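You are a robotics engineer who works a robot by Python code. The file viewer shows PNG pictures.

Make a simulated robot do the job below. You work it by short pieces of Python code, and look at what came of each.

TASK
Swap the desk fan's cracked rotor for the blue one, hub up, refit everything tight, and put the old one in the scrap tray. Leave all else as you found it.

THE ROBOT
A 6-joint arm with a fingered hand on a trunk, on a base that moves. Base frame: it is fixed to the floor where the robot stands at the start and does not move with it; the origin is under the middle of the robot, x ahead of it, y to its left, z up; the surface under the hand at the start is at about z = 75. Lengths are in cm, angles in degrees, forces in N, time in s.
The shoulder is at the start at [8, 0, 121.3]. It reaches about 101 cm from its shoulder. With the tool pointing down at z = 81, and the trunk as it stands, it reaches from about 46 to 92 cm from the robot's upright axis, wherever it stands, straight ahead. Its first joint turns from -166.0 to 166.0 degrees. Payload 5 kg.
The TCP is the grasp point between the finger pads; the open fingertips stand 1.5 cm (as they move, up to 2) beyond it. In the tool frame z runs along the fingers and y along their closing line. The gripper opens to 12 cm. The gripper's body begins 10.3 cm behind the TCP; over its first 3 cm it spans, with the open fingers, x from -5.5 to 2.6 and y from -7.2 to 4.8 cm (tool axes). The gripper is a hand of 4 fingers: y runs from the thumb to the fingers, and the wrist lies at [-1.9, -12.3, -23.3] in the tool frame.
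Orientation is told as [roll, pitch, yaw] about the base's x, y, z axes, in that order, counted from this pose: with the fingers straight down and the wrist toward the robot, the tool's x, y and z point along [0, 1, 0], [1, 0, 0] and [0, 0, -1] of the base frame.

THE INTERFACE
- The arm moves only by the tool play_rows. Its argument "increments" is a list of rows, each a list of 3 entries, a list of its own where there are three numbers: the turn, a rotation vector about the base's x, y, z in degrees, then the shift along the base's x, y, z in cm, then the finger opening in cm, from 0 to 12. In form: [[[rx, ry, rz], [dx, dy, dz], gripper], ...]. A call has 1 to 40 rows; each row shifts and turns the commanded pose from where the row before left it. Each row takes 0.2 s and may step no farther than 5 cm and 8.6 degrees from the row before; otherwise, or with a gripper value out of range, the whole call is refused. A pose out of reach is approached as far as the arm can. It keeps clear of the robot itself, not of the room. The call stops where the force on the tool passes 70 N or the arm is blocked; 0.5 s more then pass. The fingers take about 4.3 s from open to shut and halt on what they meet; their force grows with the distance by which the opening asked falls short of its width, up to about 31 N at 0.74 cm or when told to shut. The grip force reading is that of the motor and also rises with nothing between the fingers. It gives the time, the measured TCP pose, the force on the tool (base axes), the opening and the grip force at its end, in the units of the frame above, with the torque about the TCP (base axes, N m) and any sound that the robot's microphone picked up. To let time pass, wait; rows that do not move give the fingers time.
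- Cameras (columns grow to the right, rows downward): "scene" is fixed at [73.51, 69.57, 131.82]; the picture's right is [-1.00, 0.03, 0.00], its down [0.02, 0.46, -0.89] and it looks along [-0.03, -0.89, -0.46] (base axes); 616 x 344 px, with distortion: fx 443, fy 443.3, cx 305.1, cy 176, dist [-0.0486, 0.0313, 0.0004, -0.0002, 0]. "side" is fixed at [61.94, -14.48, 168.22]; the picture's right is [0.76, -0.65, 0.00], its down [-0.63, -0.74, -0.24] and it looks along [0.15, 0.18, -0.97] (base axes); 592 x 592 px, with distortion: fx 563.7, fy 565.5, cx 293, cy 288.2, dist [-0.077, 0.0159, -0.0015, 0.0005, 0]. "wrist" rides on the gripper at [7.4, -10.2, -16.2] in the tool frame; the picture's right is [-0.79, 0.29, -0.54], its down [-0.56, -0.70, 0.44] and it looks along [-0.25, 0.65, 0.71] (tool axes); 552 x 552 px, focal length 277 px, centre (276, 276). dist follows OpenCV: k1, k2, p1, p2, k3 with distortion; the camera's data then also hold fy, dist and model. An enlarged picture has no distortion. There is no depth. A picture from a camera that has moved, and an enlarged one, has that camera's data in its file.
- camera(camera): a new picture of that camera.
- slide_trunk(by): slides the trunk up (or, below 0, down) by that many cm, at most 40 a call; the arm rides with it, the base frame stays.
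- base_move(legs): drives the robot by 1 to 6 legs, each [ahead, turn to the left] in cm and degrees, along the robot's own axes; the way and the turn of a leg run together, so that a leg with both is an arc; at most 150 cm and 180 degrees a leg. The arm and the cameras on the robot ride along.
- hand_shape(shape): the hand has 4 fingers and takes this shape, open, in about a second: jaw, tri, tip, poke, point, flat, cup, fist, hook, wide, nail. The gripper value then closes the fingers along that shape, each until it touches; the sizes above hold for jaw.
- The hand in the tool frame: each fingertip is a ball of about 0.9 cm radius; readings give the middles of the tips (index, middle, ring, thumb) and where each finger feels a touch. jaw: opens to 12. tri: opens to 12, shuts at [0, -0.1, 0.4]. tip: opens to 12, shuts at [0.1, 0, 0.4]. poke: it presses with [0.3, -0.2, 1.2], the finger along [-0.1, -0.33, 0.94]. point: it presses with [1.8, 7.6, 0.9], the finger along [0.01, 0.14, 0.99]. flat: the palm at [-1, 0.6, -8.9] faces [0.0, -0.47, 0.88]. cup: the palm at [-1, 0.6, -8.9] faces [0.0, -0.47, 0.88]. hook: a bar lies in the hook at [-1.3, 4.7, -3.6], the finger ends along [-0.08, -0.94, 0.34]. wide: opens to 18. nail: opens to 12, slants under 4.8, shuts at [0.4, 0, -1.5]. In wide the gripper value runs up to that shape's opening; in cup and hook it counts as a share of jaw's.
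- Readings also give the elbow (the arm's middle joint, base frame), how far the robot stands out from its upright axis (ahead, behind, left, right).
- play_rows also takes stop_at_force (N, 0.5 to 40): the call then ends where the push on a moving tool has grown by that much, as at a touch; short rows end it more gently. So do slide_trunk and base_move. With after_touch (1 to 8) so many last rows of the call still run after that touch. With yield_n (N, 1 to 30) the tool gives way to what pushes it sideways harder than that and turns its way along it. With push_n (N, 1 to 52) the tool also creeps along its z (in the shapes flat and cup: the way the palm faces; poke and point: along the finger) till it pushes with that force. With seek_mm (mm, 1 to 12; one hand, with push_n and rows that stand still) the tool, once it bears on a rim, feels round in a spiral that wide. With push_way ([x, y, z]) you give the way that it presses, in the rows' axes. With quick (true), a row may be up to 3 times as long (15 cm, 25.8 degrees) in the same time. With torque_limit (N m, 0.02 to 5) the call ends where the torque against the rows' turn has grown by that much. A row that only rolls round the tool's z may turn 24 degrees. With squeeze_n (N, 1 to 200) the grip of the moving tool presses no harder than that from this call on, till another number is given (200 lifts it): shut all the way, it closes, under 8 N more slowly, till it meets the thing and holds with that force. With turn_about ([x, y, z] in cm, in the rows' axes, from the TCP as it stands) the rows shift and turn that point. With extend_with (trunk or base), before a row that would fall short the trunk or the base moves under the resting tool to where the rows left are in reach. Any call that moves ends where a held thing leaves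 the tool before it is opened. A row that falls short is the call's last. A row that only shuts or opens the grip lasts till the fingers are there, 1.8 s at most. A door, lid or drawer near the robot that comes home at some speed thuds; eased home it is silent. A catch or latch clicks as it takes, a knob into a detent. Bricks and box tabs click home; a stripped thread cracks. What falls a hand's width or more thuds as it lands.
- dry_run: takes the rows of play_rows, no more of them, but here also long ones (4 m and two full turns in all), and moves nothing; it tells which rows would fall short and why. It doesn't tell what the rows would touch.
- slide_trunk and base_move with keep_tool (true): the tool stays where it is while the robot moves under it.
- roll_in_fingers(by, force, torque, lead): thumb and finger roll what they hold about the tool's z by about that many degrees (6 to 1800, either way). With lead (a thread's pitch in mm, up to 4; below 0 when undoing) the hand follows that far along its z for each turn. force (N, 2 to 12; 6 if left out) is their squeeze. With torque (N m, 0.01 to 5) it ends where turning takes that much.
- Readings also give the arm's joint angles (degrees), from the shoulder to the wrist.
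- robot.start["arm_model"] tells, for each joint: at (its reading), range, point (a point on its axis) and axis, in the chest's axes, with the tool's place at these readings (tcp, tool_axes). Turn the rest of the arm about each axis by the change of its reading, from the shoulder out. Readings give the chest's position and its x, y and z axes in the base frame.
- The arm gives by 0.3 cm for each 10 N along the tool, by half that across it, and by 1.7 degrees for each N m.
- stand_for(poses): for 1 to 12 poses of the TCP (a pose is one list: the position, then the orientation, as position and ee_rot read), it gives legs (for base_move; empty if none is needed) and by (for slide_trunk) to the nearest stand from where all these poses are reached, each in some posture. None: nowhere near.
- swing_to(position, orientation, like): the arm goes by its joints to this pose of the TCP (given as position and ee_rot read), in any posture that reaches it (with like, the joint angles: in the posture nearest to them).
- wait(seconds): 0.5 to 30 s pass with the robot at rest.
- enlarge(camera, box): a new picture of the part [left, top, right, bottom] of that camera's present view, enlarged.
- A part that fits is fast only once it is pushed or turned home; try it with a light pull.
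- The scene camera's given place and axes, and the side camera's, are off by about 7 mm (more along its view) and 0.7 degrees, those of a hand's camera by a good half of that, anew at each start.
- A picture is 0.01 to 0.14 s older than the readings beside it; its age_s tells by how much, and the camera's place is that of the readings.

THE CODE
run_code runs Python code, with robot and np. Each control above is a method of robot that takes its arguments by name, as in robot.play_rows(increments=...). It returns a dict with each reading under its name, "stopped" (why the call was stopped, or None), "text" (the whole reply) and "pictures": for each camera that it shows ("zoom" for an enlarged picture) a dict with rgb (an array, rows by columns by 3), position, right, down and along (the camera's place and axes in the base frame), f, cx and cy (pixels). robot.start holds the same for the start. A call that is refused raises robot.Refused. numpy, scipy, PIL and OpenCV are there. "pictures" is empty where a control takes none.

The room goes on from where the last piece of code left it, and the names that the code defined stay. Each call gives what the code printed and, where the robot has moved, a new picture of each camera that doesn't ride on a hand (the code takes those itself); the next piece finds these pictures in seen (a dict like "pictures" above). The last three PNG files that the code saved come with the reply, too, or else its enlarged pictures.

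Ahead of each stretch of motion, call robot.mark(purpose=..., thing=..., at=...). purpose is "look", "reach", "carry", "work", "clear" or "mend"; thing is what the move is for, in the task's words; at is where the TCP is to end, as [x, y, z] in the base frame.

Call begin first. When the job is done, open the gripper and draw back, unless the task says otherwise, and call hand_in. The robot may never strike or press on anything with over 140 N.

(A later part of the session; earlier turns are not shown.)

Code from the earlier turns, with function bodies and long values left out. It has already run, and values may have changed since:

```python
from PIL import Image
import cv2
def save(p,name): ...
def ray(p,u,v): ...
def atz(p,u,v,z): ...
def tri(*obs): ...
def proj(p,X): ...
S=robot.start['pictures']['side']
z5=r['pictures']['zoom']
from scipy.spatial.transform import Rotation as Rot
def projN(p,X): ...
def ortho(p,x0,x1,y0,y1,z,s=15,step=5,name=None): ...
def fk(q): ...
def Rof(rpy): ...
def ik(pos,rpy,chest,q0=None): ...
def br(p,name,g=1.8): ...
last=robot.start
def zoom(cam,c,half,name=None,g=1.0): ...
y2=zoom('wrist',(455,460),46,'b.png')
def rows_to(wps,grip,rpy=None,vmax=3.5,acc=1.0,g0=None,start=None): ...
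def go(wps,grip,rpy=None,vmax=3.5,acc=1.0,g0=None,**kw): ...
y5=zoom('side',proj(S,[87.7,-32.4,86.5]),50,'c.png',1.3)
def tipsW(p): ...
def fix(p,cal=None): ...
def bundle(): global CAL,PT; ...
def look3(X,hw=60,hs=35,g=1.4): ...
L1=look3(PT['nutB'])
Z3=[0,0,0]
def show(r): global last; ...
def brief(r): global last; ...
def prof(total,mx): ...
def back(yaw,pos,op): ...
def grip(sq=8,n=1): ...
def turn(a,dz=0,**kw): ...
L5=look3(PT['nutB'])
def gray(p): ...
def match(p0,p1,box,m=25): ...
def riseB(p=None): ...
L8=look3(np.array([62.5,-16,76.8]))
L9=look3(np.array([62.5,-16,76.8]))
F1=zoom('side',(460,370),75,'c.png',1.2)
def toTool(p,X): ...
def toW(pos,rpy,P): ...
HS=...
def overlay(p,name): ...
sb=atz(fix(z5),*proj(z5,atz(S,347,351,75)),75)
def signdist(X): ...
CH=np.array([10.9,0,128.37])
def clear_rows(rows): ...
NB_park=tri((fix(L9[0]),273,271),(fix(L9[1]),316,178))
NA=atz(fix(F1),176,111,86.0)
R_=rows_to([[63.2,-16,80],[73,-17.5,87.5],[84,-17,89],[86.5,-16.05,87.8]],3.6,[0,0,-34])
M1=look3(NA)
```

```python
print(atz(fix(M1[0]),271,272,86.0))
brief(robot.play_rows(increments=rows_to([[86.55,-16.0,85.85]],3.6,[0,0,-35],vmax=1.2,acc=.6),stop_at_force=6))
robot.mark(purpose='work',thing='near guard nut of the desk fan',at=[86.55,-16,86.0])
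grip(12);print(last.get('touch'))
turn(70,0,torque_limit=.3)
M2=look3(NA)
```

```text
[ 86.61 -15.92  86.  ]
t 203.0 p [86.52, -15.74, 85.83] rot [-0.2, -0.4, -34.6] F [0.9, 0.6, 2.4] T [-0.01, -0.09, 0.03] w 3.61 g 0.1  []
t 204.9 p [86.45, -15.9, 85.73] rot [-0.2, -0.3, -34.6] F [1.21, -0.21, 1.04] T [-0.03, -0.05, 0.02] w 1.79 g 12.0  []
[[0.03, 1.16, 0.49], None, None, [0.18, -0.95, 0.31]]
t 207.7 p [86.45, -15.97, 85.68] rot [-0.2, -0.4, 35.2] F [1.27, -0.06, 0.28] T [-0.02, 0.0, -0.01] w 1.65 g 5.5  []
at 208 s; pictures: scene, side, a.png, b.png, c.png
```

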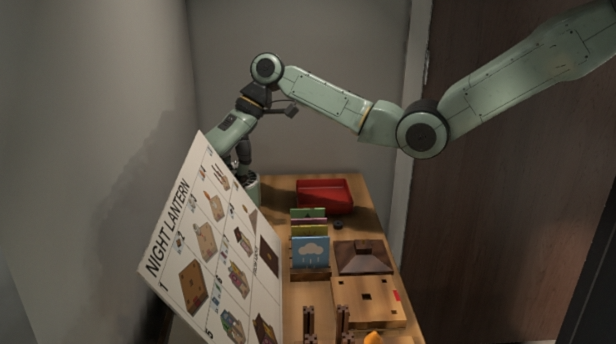

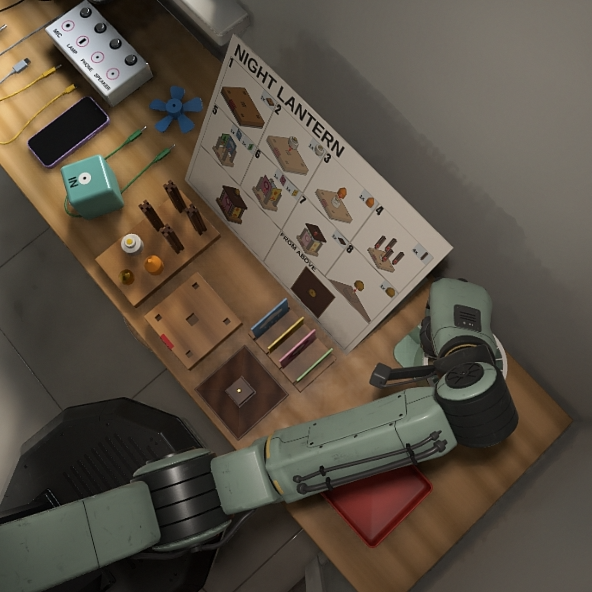

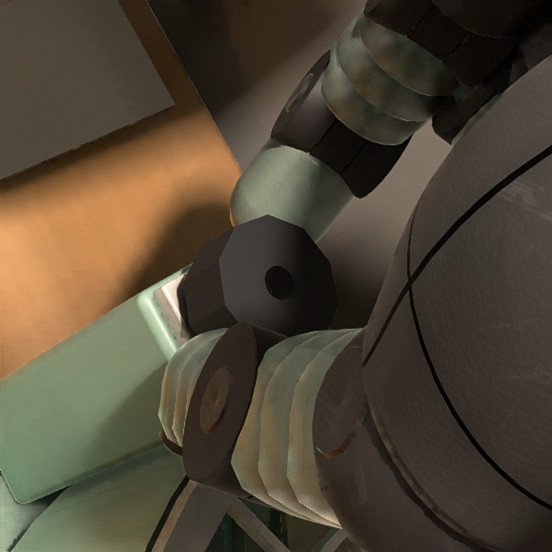

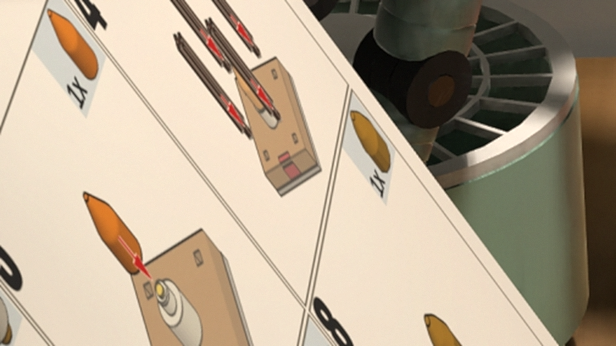

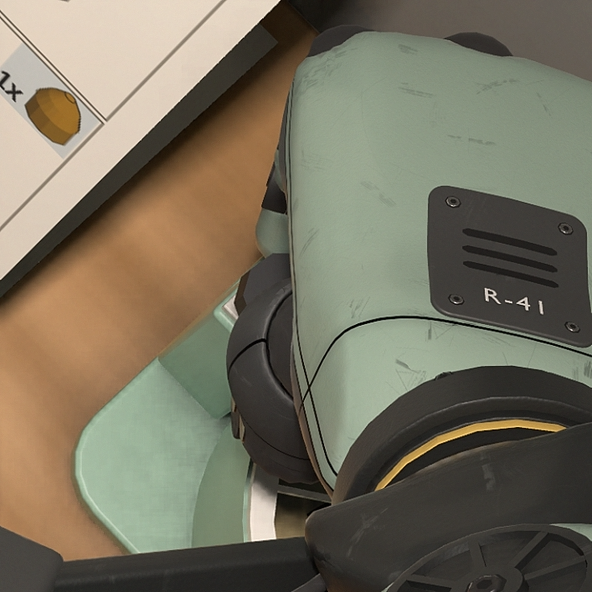

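```python
def back(yaw,pos,op,gain=.7,level=False):
    e=last['ee_rot'];d=(np.array(pos)-last['position']);d=np.where(abs(d)>.12,d*gain,0)
    rv=np.degrees(Rot.from_matrix(Rof([0,0,e[2]])@Rof(e).T).as_rotvec());rv=np.where(abs(rv)>.5,rv*.6,0)
    s=np.sign(yaw-e[2])*8
    rows=[[Z3,Z3,op],[(rv+[0,0,s]).tolist(),d.tolist(),op]]
    rest=yaw-e[2]-s;n=int(np.ceil(abs(rest)/21+.5));v=np.ones(n);v[-1]=.5
    rows+=[[[0,0,float(a)],Z3,op] for a in rest*v/v.sum()]
    return brief(robot.play_rows(increments=rows))
def turn(a,dz=0,still=0,**kw):
    A=prof(a,8.5)
    return brief(robot.play_rows(increments=[[[0,0,float(x)],[0,0,float(dz*x/a)],0] for x in A]+[[Z3,Z3,0]]*still,**kw))
for k in range(6):
    back(-37,[86.55,-15.97,86.03+.02*k],3.4,gain=1 if k==0 else .7)
    if last['stopped']: break
    grip(8);turn(77,0.02)
    if last['stopped']: break
M3=look3(NA)
```

```text
t 210.5 p [86.38, -16.07, 86.01] rot [0.0, -0.2, -37.3] F [1.0, 0.5, 0.4] T [-0.02, 0.01, 0.01] w 3.64 g 0.0  []
t 212.2 p [86.43, -16.05, 86.0] rot [-0.2, -0.3, -37.1] F [0.21, -0.15, -0.02] T [-0.01, 0.01, 0.0] w 2.06 g 8.4  []
t 215.1 p [86.35, -16.06, 85.99] rot [-0.4, -0.1, 40.2] F [3.1, -0.8, 0.3] T [0.0, -0.02, 0.0] w 1.89 g 8.1  []
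t 217.9 p [86.45, -16.08, 86.06] rot [0.3, -0.3, -37.5] F [0.0, -0.4, 0.2] T [0.01, -0.03, -0.01] w 3.51 g 0.1  []
t 219.6 p [86.41, -16.11, 86.04] rot [-0.1, -0.1, -37.4] F [-0.2, -0.36, 0.15] T [-0.01, 0.03, -0.03] w 1.95 g 7.7  []
t 222.3 p [86.67, -15.98, 86.03] rot [-0.1, -0.4, 40.1] F [3.8, 0.9, 0.5] T [0.0, 0.0, -0.01] w 1.87 g 8.0  []
t 224.9 p [86.46, -16.17, 86.11] rot [-0.1, 0.0, -37.2] F [-0.6, -0.1, 0.2] T [0.03, 0.0, -0.01] w 3.67 g 0.1  []
t 226.6 p [86.47, -16.17, 86.09] rot [-0.1, 0.0, -37.2] F [0.15, -0.2, 0.25] T [0.03, -0.05, 0.0] w 1.81 g 6.1  []
t 229.2 p [86.5, -16.13, 86.09] rot [-0.5, -0.1, 40.0] F [2.6, -0.3, 0.9] T [0.0, 0.0, 0.01] w 1.75 g 8.0  []
t 232.0 p [86.51, -15.94, 85.97] rot [-0.1, -0.2, -37.3] F [-0.7, 0.4, -0.8] T [0.02, 0.02, 0.04] w 3.4 g 0.2  []
t 233.5 p [86.54, -15.92, 86.05] rot [-0.1, -0.2, -37.3] F [0.0, -0.21, 0.15] T [0.01, 0.03, -0.02] w 1.9 g 8.1  []
t 236.2 p [86.5, -15.93, 86.1] rot [-0.3, -0.1, 39.5] F [-0.2, 2.0, 1.2] T [0.04, 0.02, -0.05] w 1.8 g 7.9  []
t 239.1 p [86.32, -15.87, 86.09] rot [-0.3, 0.0, -36.8] F [-0.6, 0.3, -0.3] T [0.02, 0.05, 0.05] w 3.29 g 0.1  []
t 240.6 p [86.39, -15.89, 85.83] rot [-0.2, -0.1, -36.8] F [0.76, -0.18, 0.13] T [-0.02, -0.02, -0.01] w 1.75 g 7.4  []
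t 243.4 p [86.42, -15.97, 85.99] rot [-0.3, -0.3, 40.5] F [0.6, 3.0, 1.2] T [0.02, -0.04, 0.01] w 1.47 g 8.0  []
t 246.3 p [86.59, -15.95, 86.14] rot [-0.2, 0.0, -37.5] F [0.0, 0.6, 0.1] T [0.02, -0.02, 0.01] w 3.45 g 0.0  []
t 247.8 p [86.61, -15.92, 86.1] rot [-0.5, 0.0, -37.3] F [-0.1, 0.07, 0.28] T [0.01, -0.02, 0.01] w 1.72 g 3.9  []
t 250.3 p [86.33, -15.68, 86.19] rot [-0.5, -0.4, 39.6] F [-0.4, 2.2, 0.8] T [0.02, -0.02, -0.03] w 1.78 g 8.3  []
at 250 s; pictures: scene, side, a.png, b.png, c.png
```

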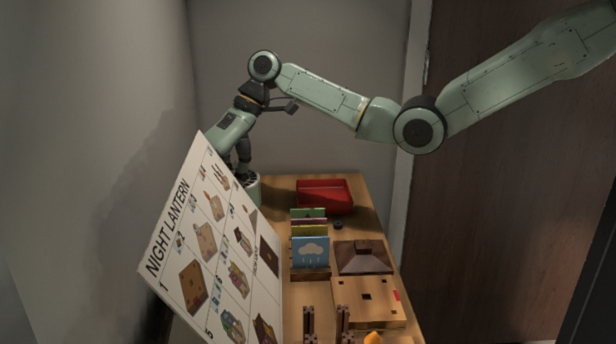

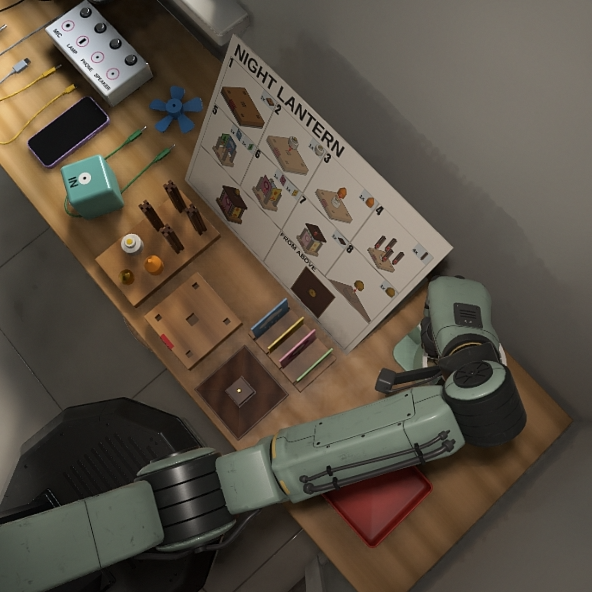

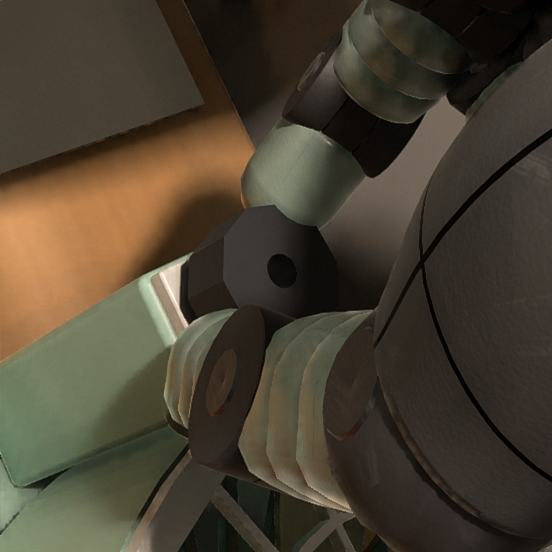

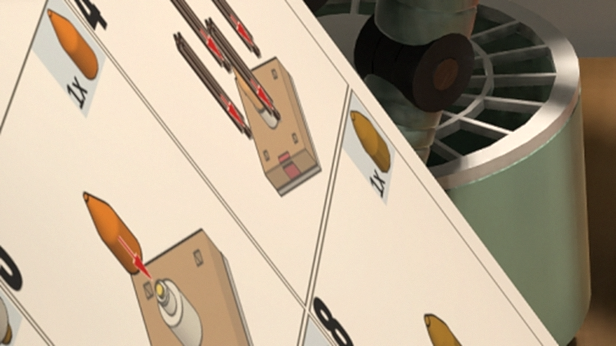

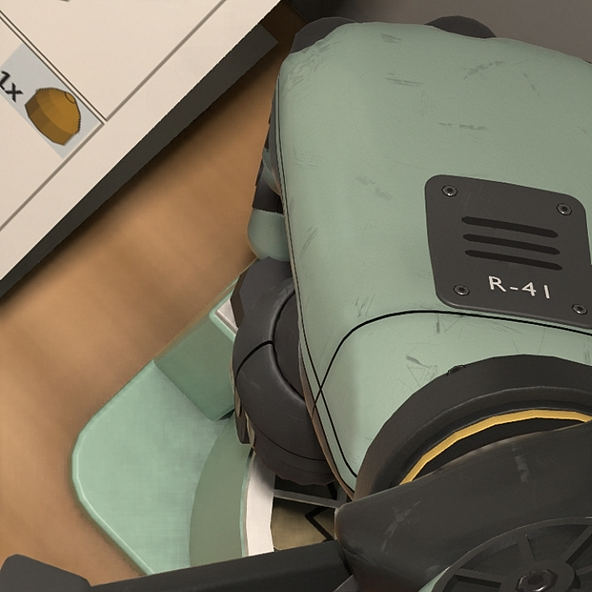

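```python
for k in range(7):
    back(-38,[86.5,-15.98,86.08+.02*k],3.4)
    if last['stopped']: break
    grip(8);turn(78,0.35 if k==6 else .02,still=3 if k==6 else 0)
    if last['stopped']: break
M4=look3(NA)
```

```text
t 253.2 p [86.71, -16.1, 86.26] rot [0.3, 0.0, -37.8] F [1.0, -0.5, 0.8] T [0.02, -0.03, -0.01] w 3.31 g 0.0  []
t 254.8 p [86.66, -16.25, 86.23] rot [0.2, 0.2, -38.2] F [-0.08, -0.05, 0.23] T [-0.02, -0.02, -0.02] w 1.41 g 7.9  []
t 257.6 p [86.7, -15.86, 86.24] rot [0.1, -0.3, 40.3] F [-1.2, 6.0, -0.2] T [0.02, 0.0, -0.02] w 1.26 g 8.0  []
t 261.2 p [86.5, -16.08, 86.17] rot [0.3, 0.0, -38.6] F [0.5, 0.4, 1.1] T [-0.01, 0.01, 0.0] w 3.35 g 0.0  []
t 262.9 p [86.51, -16.09, 86.17] rot [0.1, 0.0, -38.4] F [0.16, 0.02, 0.04] T [-0.01, 0.0, -0.02] w 1.67 g 8.5  []
t 265.6 p [86.48, -15.92, 86.19] rot [-0.1, -0.2, 40.0] F [-0.2, 4.5, 1.4] T [0.06, -0.01, -0.03] w 1.61 g 7.7  []
t 269.3 p [86.48, -16.16, 86.03] rot [0.2, 0.1, -38.3] F [0.6, 1.0, -0.6] T [0.02, -0.02, 0.04] w 3.51 g 0.1  []
t 271.0 p [86.31, -16.28, 85.91] rot [0.1, 0.0, -38.1] F [-0.1, -0.09, 0.08] T [0.02, 0.0, -0.02] w 1.55 g 8.0  []
t 273.7 p [86.51, -15.99, 86.09] rot [-0.1, -0.1, 40.2] F [1.6, 2.7, -1.1] T [-0.01, -0.04, -0.02] w 1.78 g 7.6  []
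t 276.2 p [86.5, -16.06, 86.13] rot [0.2, 0.0, -38.6] F [-0.7, 0.5, 0.0] T [0.03, 0.01, 0.01] w 3.38 g 0.1  []
t 277.9 p [86.46, -16.05, 86.11] rot [0.0, 0.0, -38.4] F [-0.14, 0.33, 0.27] T [-0.04, 0.01, -0.01] w 1.39 g 7.8  []
t 280.6 p [86.59, -15.92, 86.09] rot [-0.1, 0.0, 39.8] F [0.4, 5.3, 0.0] T [0.06, -0.01, -0.06] w 1.56 g 8.1  []
t 283.9 p [86.67, -16.23, 85.99] rot [0.2, 0.3, -38.3] F [0.1, -0.1, -0.5] T [0.0, -0.05, -0.01] w 3.49 g 0.0  []
t 285.8 p [86.64, -16.19, 85.94] rot [-0.1, 0.5, -38.2] F [-0.07, -0.14, 0.11] T [-0.03, -0.01, -0.06] w 1.74 g 8.0  []
t 288.4 p [86.48, -15.93, 86.06] rot [-0.3, 0.0, 40.0] F [0.9, 6.2, 0.9] T [0.04, -0.01, -0.02] w 1.5 g 7.8  []
t 292.0 p [86.53, -16.21, 86.17] rot [0.0, 0.3, -38.2] F [-0.4, -0.5, -1.0] T [0.01, 0.03, 0.04] w 3.3 g 0.0  []
t 294.5 p [86.56, -16.2, 86.14] rot [0.1, 0.2, -38.1] F [0.34, 0.21, 0.2] T [-0.02, 0.02, -0.01] w 1.44 g 8.3  []
t 297.1 p [86.53, -15.92, 86.07] rot [0.1, 0.3, 39.9] F [-0.2, 5.8, -0.8] T [0.07, -0.02, -0.04] w 1.48 g 7.8  []
t 301.3 p [86.48, -16.18, 86.0] rot [0.0, 0.3, -38.0] F [0.2, 0.5, -0.1] T [-0.01, 0.0, 0.0] w 3.55 g 0.0  []
t 303.0 p [86.5, -16.18, 86.02] rot [0.0, 0.3, -38.0] F [0.19, 0.19, 0.17] T [-0.01, -0.01, -0.03] w 1.6 g 3.9  []
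t 306.0 p [86.46, -16.03, 86.37] rot [0.2, 0.2, 40.0] F [-0.73, 4.82, -0.84] T [0.04, 0.0, -0.01] w 1.52 g 8.4  []
at 306 s; pictures: scene, side, a.png, b.png, c.png
```

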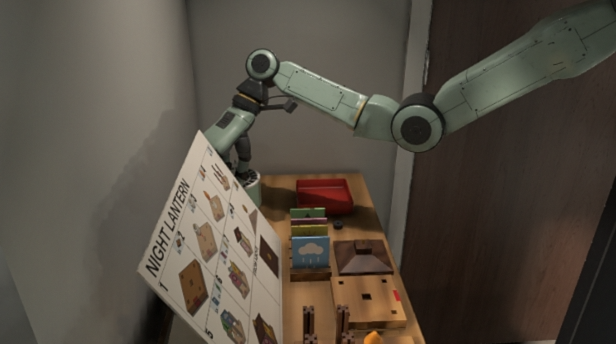

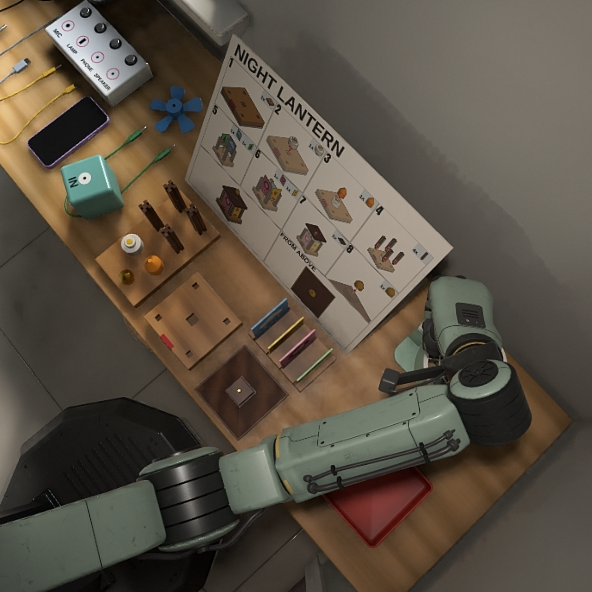

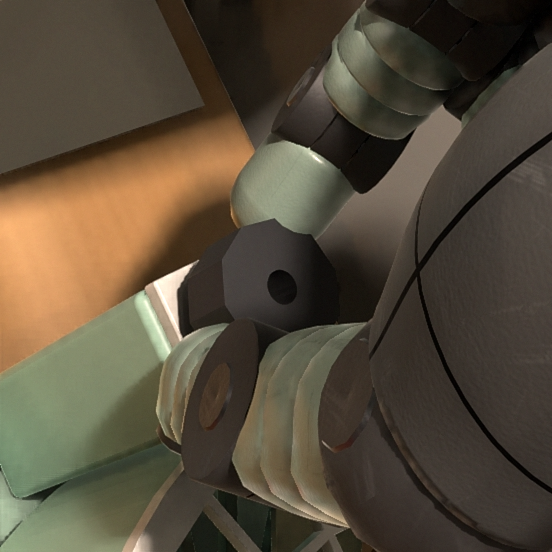

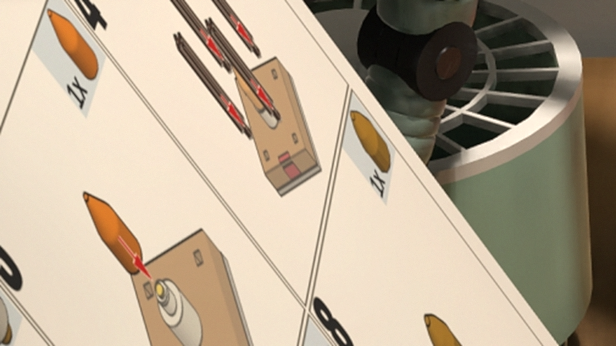

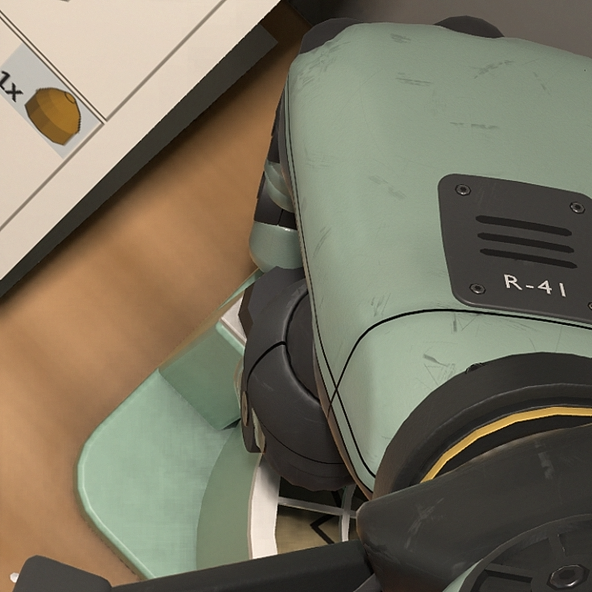

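```python
brief(robot.play_rows(increments=[[Z3,[0,.1,0],0]]*2+[[Z3,Z3,0]]*2))
brief(robot.play_rows(increments=[[Z3,[0,0,.1],0]]*4+[[Z3,[0,0,.2],0]]*3+[[Z3,[0,0,.4],0]]*2,stop_at_force=3.5))
M5=look3(NA)
```

```text
t 306.9 p [86.45, -15.88, 86.27] rot [0.2, 0.3, 40.0] F [-0.79, 3.38, -1.56] T [0.02, 0.01, -0.02] w 1.51 g 7.8  []
t 308.5 p [86.57, -15.8, 86.32] rot [0.2, 0.3, 39.8] F [-0.5, 2.3, -3.6] T [0.07, -0.02, -0.02] w 1.56 g 8.3 STOP stopped in row 5: the force on the tool changed by as much as was aske []
at 308 s; pictures: scene, side, a.png, b.png, c.png
```

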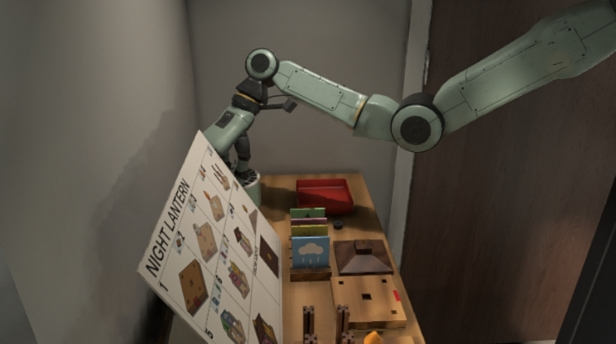

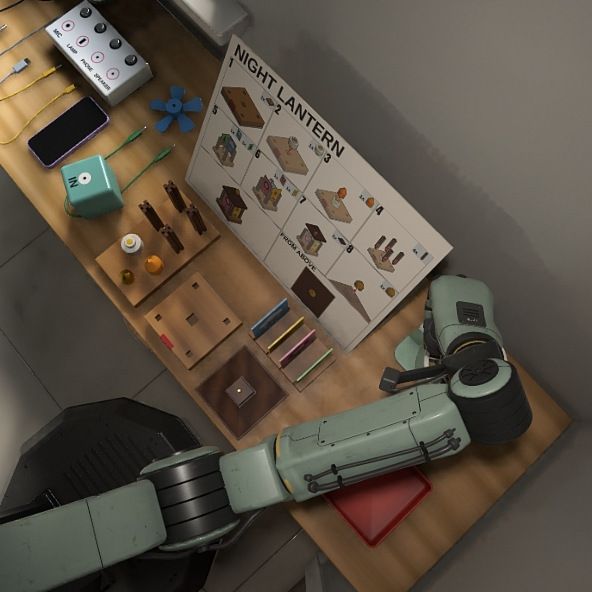

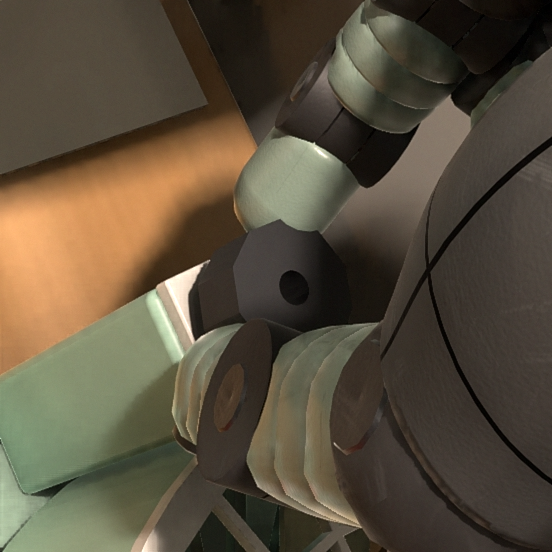

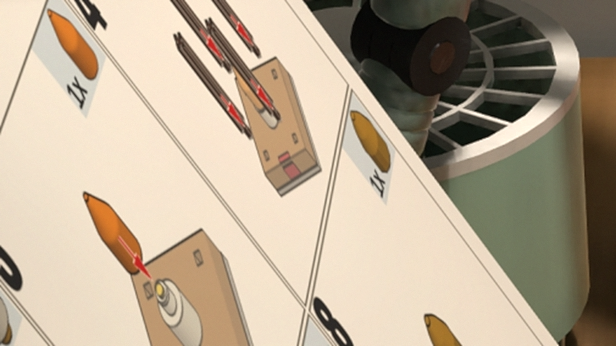

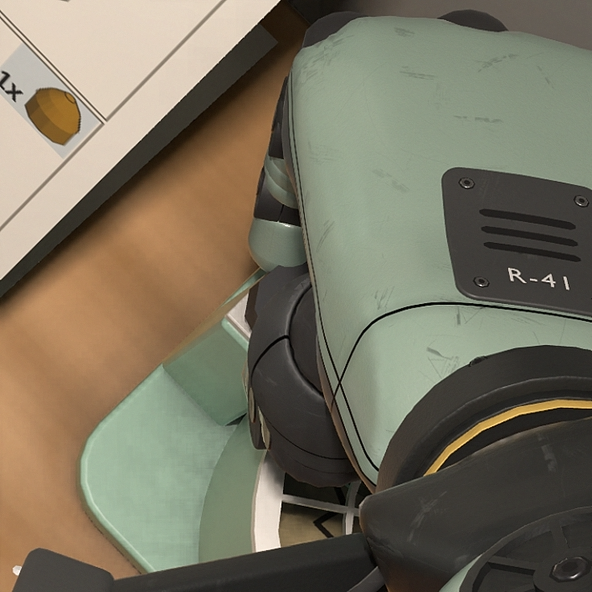

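```python
brief(robot.play_rows(increments=[[Z3,[0,0,-.35],0]]))
for k in range(2):
    back(-38,[86.55,-15.9,86.2],3.4)
    grip(8);turn(78,0.35 if k==1 else .02,still=3 if k==1 else 0)
if last['mean force'][2]>-1.5:
    brief(robot.play_rows(increments=[[Z3,[0,0,.1],0]]*4+[[Z3,[0,0,.2],0]]*3+[[Z3,[0,0,.4],0]]*2,stop_at_force=3.5))
print(last.get('touch'))
M5=look3(NA)
```

```text
t 309.0 p [86.56, -15.76, 86.22] rot [0.2, 0.3, 39.8] F [-1.5, 3.1, -2.1] T [0.01, -0.02, 0.0] w 1.57 g 7.7  []
t 311.8 p [86.67, -16.04, 86.24] rot [0.2, 0.0, -37.9] F [0.0, -0.5, 0.3] T [0.0, 0.01, -0.01] w 3.59 g 0.1  []
t 313.5 p [86.65, -16.0, 86.21] rot [0.0, -0.1, -37.5] F [-0.01, -0.03, 0.01] T [-0.03, -0.03, -0.01] w 1.94 g 8.0  []
t 316.1 p [86.52, -15.94, 86.32] rot [-0.1, -0.1, 40.1] F [-1.0, 1.2, 0.3] T [0.0, 0.0, 0.04] w 1.77 g 7.9  []
t 318.8 p [86.56, -16.21, 86.29] rot [0.3, 0.3, -38.1] F [0.4, 0.8, 0.1] T [0.0, 0.0, -0.01] w 3.3 g 0.2  []
t 320.3 p [86.41, -16.1, 86.37] rot [-0.1, 0.4, -37.9] F [-0.2, 0.35, 0.19] T [0.01, 0.04, 0.01] w 1.68 g 7.3  []
t 323.2 p [86.7, -16.01, 86.45] rot [0.0, 0.0, 40.2] F [-0.49, 0.07, -0.29] T [-0.05, 0.0, 0.03] w 1.8 g 8.0  []
t 325.4 p [86.52, -16.13, 88.41] rot [-0.1, 0.0, 40.1] F [-0.3, -0.3, -0.1] T [0.01, 0.0, 0.03] w 1.77 g 8.5  []
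[[0.22, 1.14, 0.52], None, None, [-0.03, -0.97, 0.29]]
at 325 s; pictures: scene, side, a.png, b.png, c.png
```

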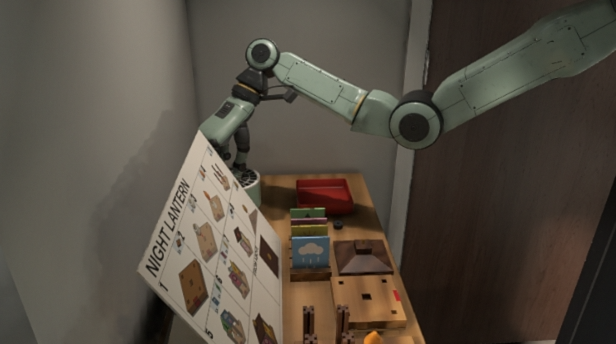

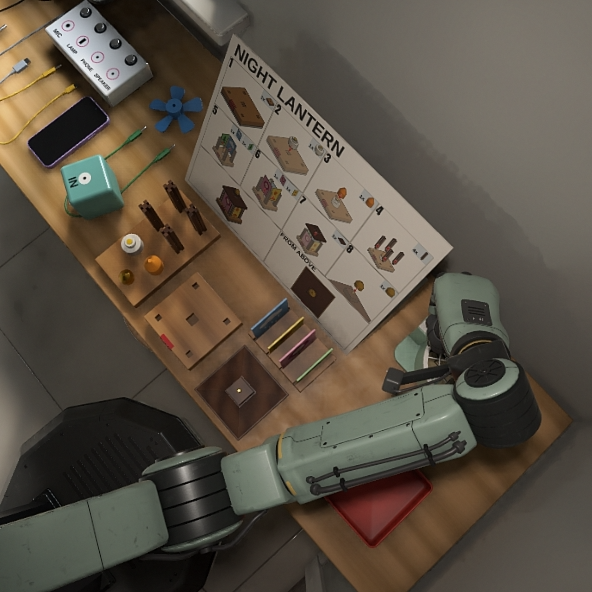

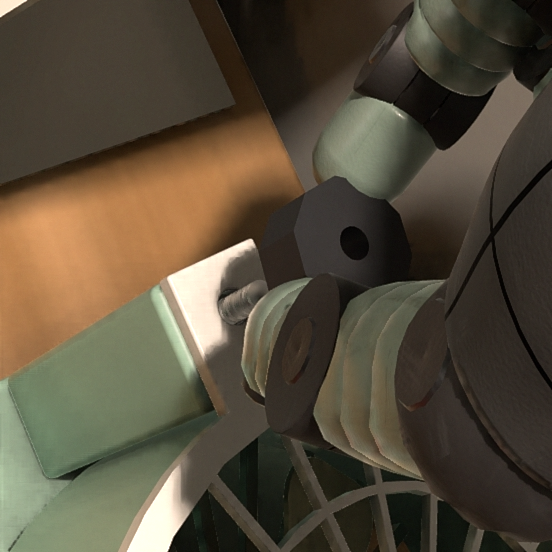

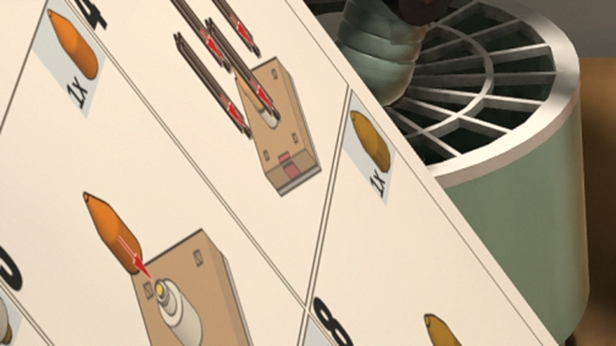

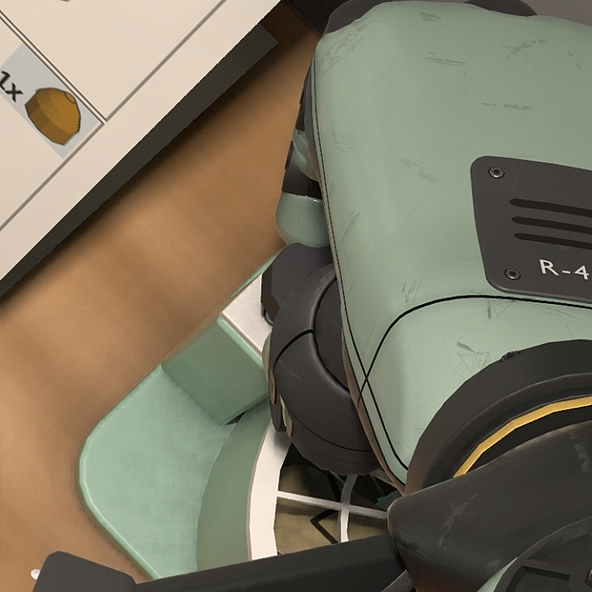

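```python
robot.mark(purpose='carry',thing='near guard nut of the desk fan',at=[68.7,-16,76.6])
R_=rows_to([[82,-18,88.6],[72,-17,83],[68.7,-16,77.4]],0,[0,0,18]);print(clear_rows(R_))
brief(robot.play_rows(increments=R_))
brief(robot.play_rows(increments=[[Z3,[0,0,-.2],0]]*2+[[Z3,[0,0,-.1],0]]*10,stop_at_force=3))
PARKA=np.array(last['position'])
M6=look3(np.array([68.7,-16,76.8]))
```

```text
[0.74 1.69 2.16 2.84 3.73 4.49 4.98 4.93 4.7  4.54]
t 327.7 p [68.56, -16.06, 77.3] rot [0.2, 0.0, 17.8] F [0.5, 0.1, 0.2] T [0.0, -0.02, -0.02] w 1.77 g 8.7  []
t 329.9 p [68.64, -15.91, 76.5] rot [0.1, 0.0, 17.9] F [0.0, -0.4, 1.5] T [-0.03, -0.04, -0.01] w 1.81 g 8.1 STOP stopped in row 8: the force on the tool changed by as much as was aske []
at 330 s; pictures: scene, side, a.png, b.png, c.png
```

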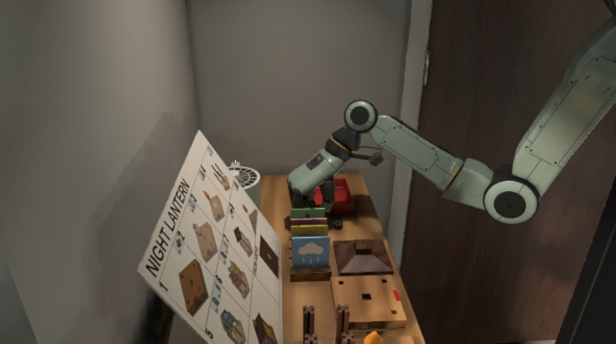

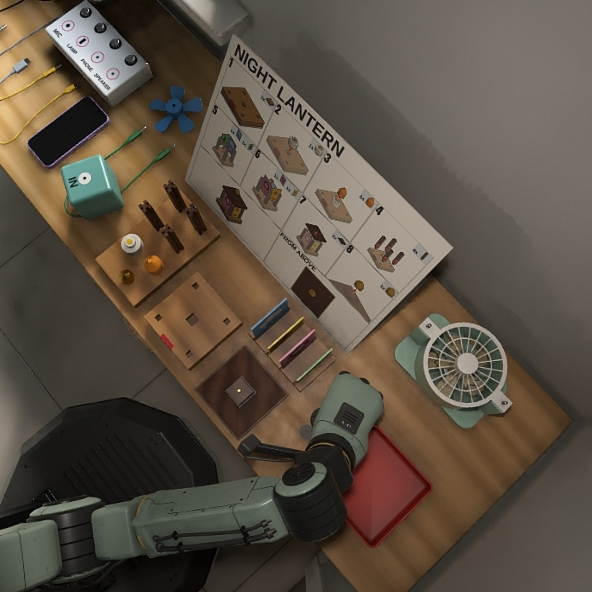

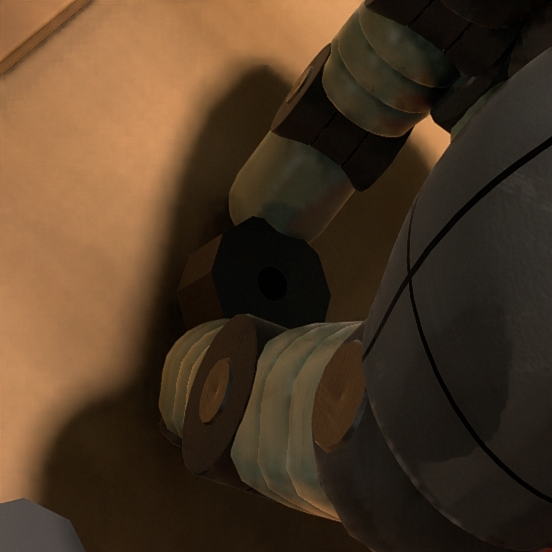

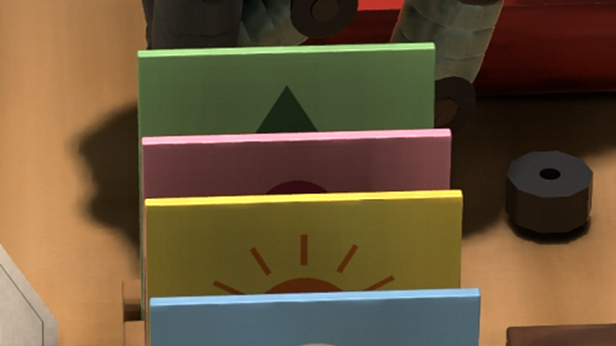

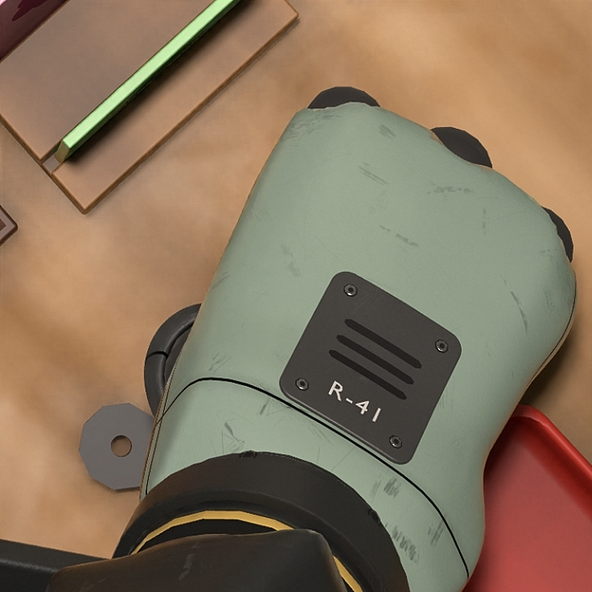

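```python
robot.mark(purpose='clear',thing='near guard nut of the desk fan',at=[68.7,-16,80])
brief(robot.play_rows(increments=[[Z3,Z3,3.6]]))
M7=look3(np.array([68.7,-16,76.8]),g=2.2)
F2=zoom('side',(465,365),58,'c.png',1.2)
F3=zoom('scene',(243,172),22,'b.png',1.2)
```

```text
t 331.6 p [68.64, -15.92, 76.47] rot [0.1, 0.0, 17.9] F [-0.05, 0.17, 0.6] T [0.01, -0.01, 0.02] w 4.11 g 0.1  []
at 332 s; pictures: scene, side, a.png, c.png, b.png
```

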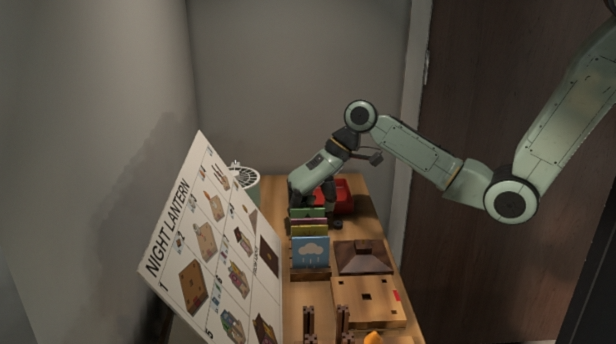

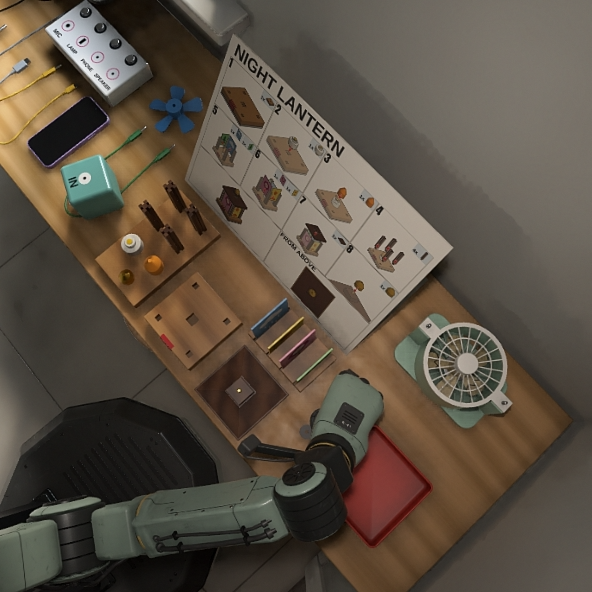

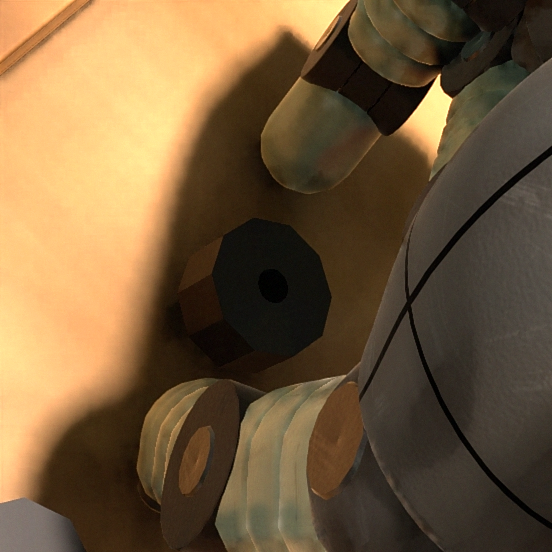

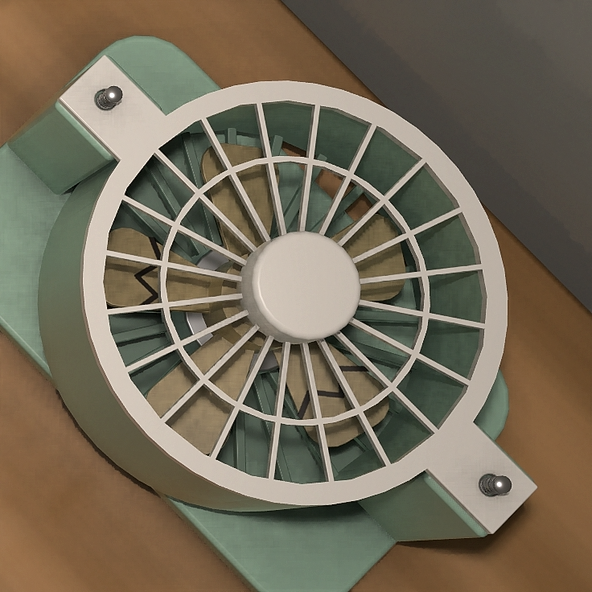

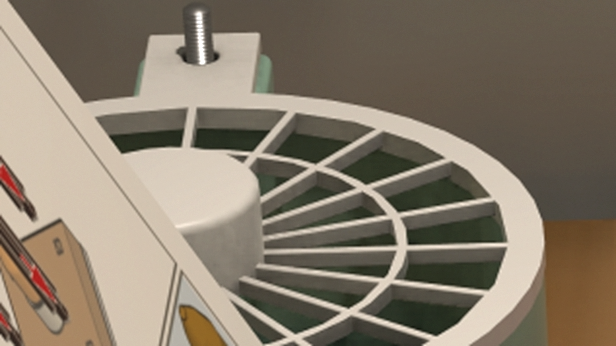

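```python
f2,f3=fix(F2),fix(F3)
print('ear c1',tri((f2,537,486),(f3,148,35)),'ear c2',tri((f2,493,533),(f3,261,33)))
print('studB top',tri((f2,503,484),(f3,197,6)))
print('holeB',tri((f2,492,486),(f3,201,55)))
print('knob',tri((f2,307,285),(f3,172,187)))
print('holeA',atz(f2,107,99,84.45),'studA',atz(f2,115,94,85.45))
NA_park=atz(fix(M7[0]),273,286,76.75);print(NA_park, atz(fix(L9[0]),273,271,76.75),tri((fix(M6[2]),121,446),(fix(M6[1]),549,174)))
def draw(p,circles,name,g=1.2,pts=()):
    im=np.clip(p['rgb']*g,0,255).astype('u1').copy();q=fix(p);t=np.linspace(0,2*np.pi,73)
    for c,rad in circles:
        X=np.array(c)+rad*np.c_[np.cos(t),np.sin(t),0*t];u,v=projN(q,X)
        for a,b in zip(u,v): cv2.circle(im,(int(round(a)),int(round(b))),0,(255,0,0),-1)
    for X in pts:
        u,v=projN(q,X);cv2.drawMarker(im,(int(round(u)),int(round(v))),(0,255,0),0,7)
    Image.fromarray(im).save(name)
G0=np.array([86.6,-23.8,84.45])
cs=[(G0,6.27),(G0,1.55),(G0+[0,0,1.0],1.55),(G0+[0,0,1.25],1.3)]
draw(F2,cs,'a.png');draw(F3,cs,'b.png');draw(y2,[(c+[.08,.05,0],r_) for c,r_ in cs],'c.png')
```

```text
ear c1 (array([ 87.99, -32.72,  84.47]), [0.011660033906739234, 0.011660033906740041]) ear c2 (array([ 86.  , -32.81,  84.46]), [0.028369006245759894, 0.028369006245746797])
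studB top (array([ 86.96, -31.81,  85.46]), [0.0031695354141474856, 0.0031695354141415533])
holeB (array([ 86.96, -31.85,  84.47]), [0.01154898561612918, 0.011548985616115198])
knob (array([ 86.58, -23.98,  85.74]), [0.07093210625895685, 0.07093210625897502])
holeA [ 86.45 -16.19  84.45] studA [ 86.44 -16.21  85.45]
[ 68.54 -16.07  76.75] [ 62.52 -15.91  76.75] (array([ 62.42, -15.96,  76.7 ]), [0.008261274988245476, 0.00826127498825322])
at 332 s; pictures: a.png, b.png, c.png
```

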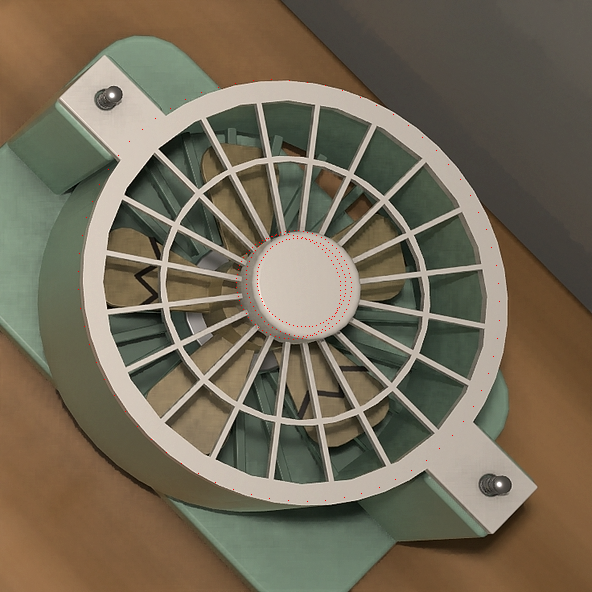

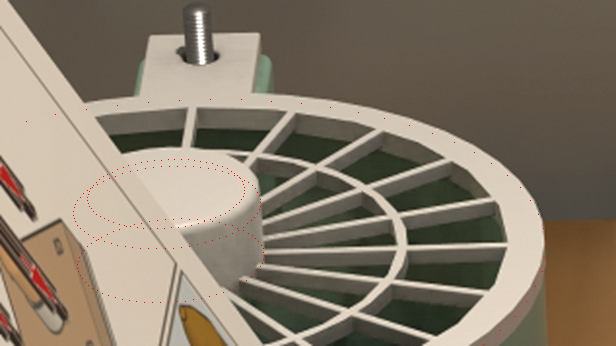

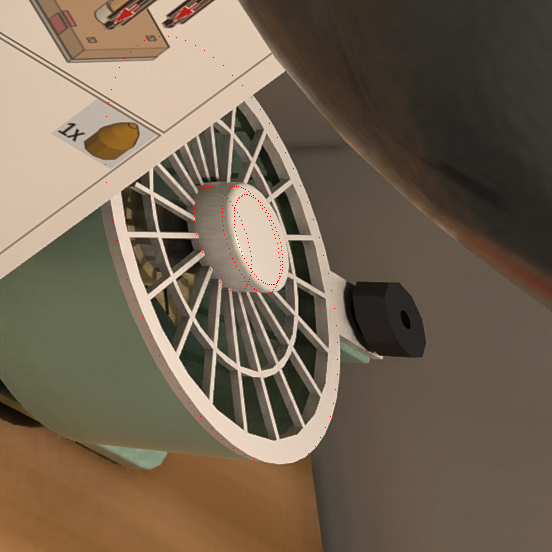

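```python
robot.mark(purpose='reach',thing='guard of the desk fan',at=[86.7,-24.0,85.9])
R_=rows_to([[69.2,-16.2,80],[76,-20,87.5],[84.5,-23.5,88.8],[86.7,-24.05,86.9]],4.4,[0,-2,0]);print(clear_rows(R_))
brief(robot.play_rows(increments=R_))
N1=look3(np.array([86.7,-24.02,85.75]))
print(robot.dry_run(increments=rows_to([[86.7,-24,88.5],[76,-22,88.5],[68,-10,87.5],[62.5,5,86],[61.5,9.6,82],[61.5,9.6,79]],0))['text'])
```

```text
[ 4.52  5.14  5.81  6.23  6.61  7.1   8.01  9.01  9.79 10.36 10.48]
t 334.4 p [86.57, -24.09, 86.98] rot [0.0, -1.7, 0.0] F [-1.0, -0.2, 0.6] T [0.02, 0.02, 0.0] w 4.43 g 0.0  []
every row is in reach
fingertips at the last pose, as now bent (base frame): [[64.8, 9.6, 78.7], [61.1, 8.5, 84.6], [60.7, 6.3, 85.7], [58.5, 9.6, 78.7]]
at 334 s; pictures: scene, side, a.png, b.png, c.png
```

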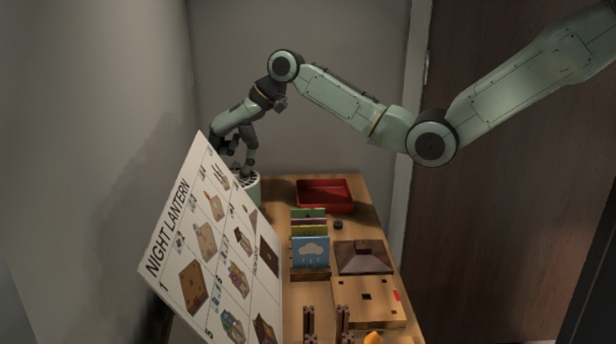

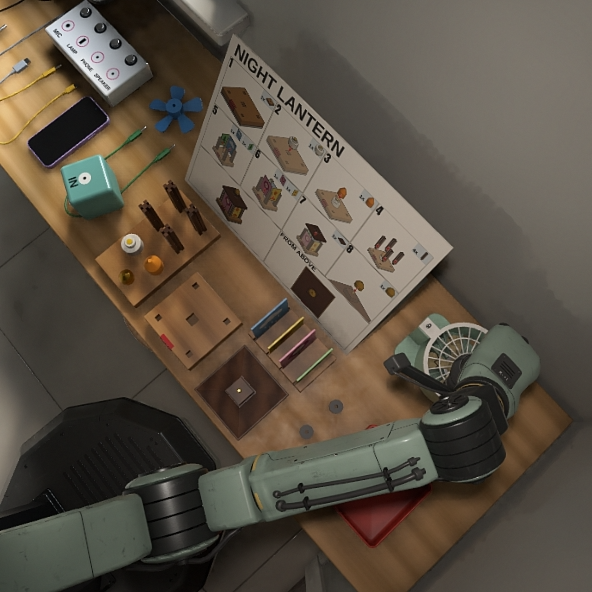

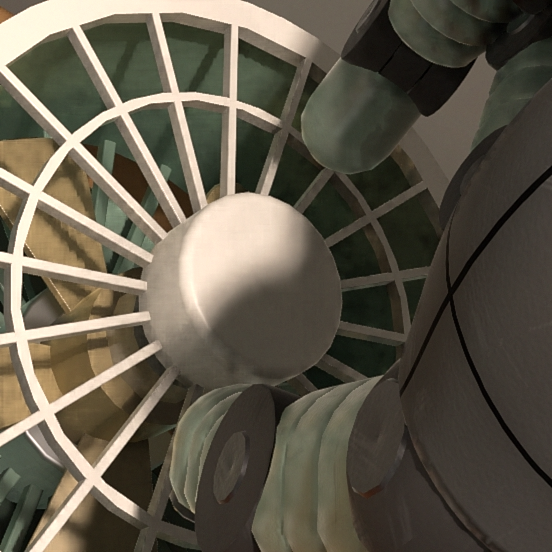

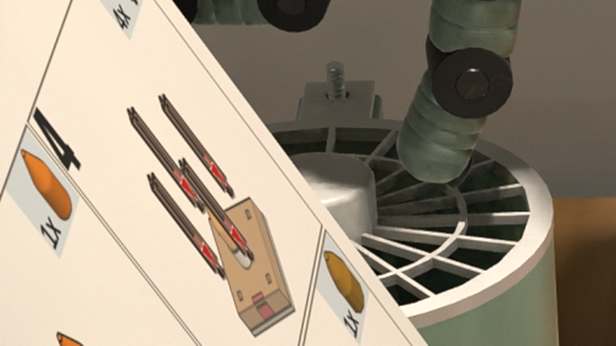

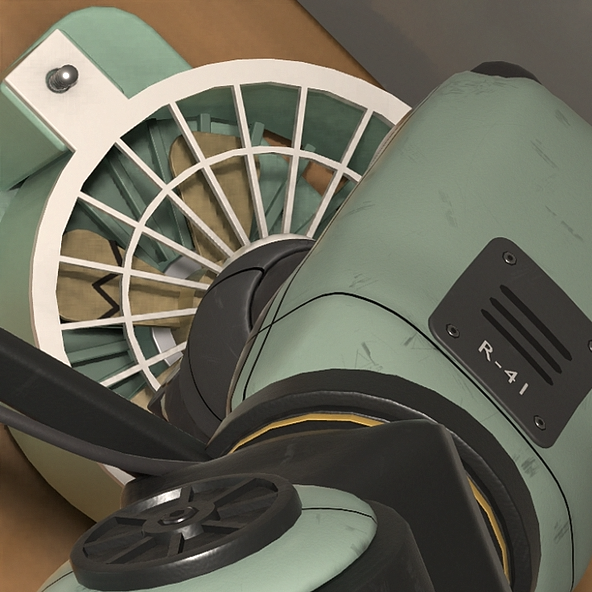

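```python
K=atz(fix(N1[0]),268,283,85.7);print(K,toTool(N1[0],K))
brief(robot.play_rows(increments=[[Z3,[0,.03,-.3],4.0]]*2+[[Z3,[0,0,-.1],4.0]]*7,stop_at_force=3))
grip(10);print(last.get('touch'),last['fingertips'])
N2=look3(np.array([86.7,-24.02,85.75]))
```

```text
[ 86.57 -23.95  85.7 ] [ 0.14 -0.04  1.28]
t 336.6 p [86.75, -24.08, 86.11] rot [0.0, -1.7, 0.0] F [0.4, -0.3, 1.6] T [0.05, 0.06, -0.01] w 3.91 g 0.1 STOP stopped in row 9: the force on the tool changed by as much as was aske []
t 338.1 p [86.63, -24.19, 85.96] rot [0.0, -1.5, 0.0] F [-0.39, -0.32, 2.0] T [0.02, 0.04, -0.02] w 2.63 g 10.0  []
[[0.28, 1.62, 0.57], None, None, [0.31, -1.57, 0.6]] [[0.13, 2.23, 0.43], [-1.15, -0.41, -6.02], [-3.29, -0.83, -7.06], [0.03, -2.15, 0.31]]
at 338 s; pictures: scene, side, a.png, b.png, c.png
```

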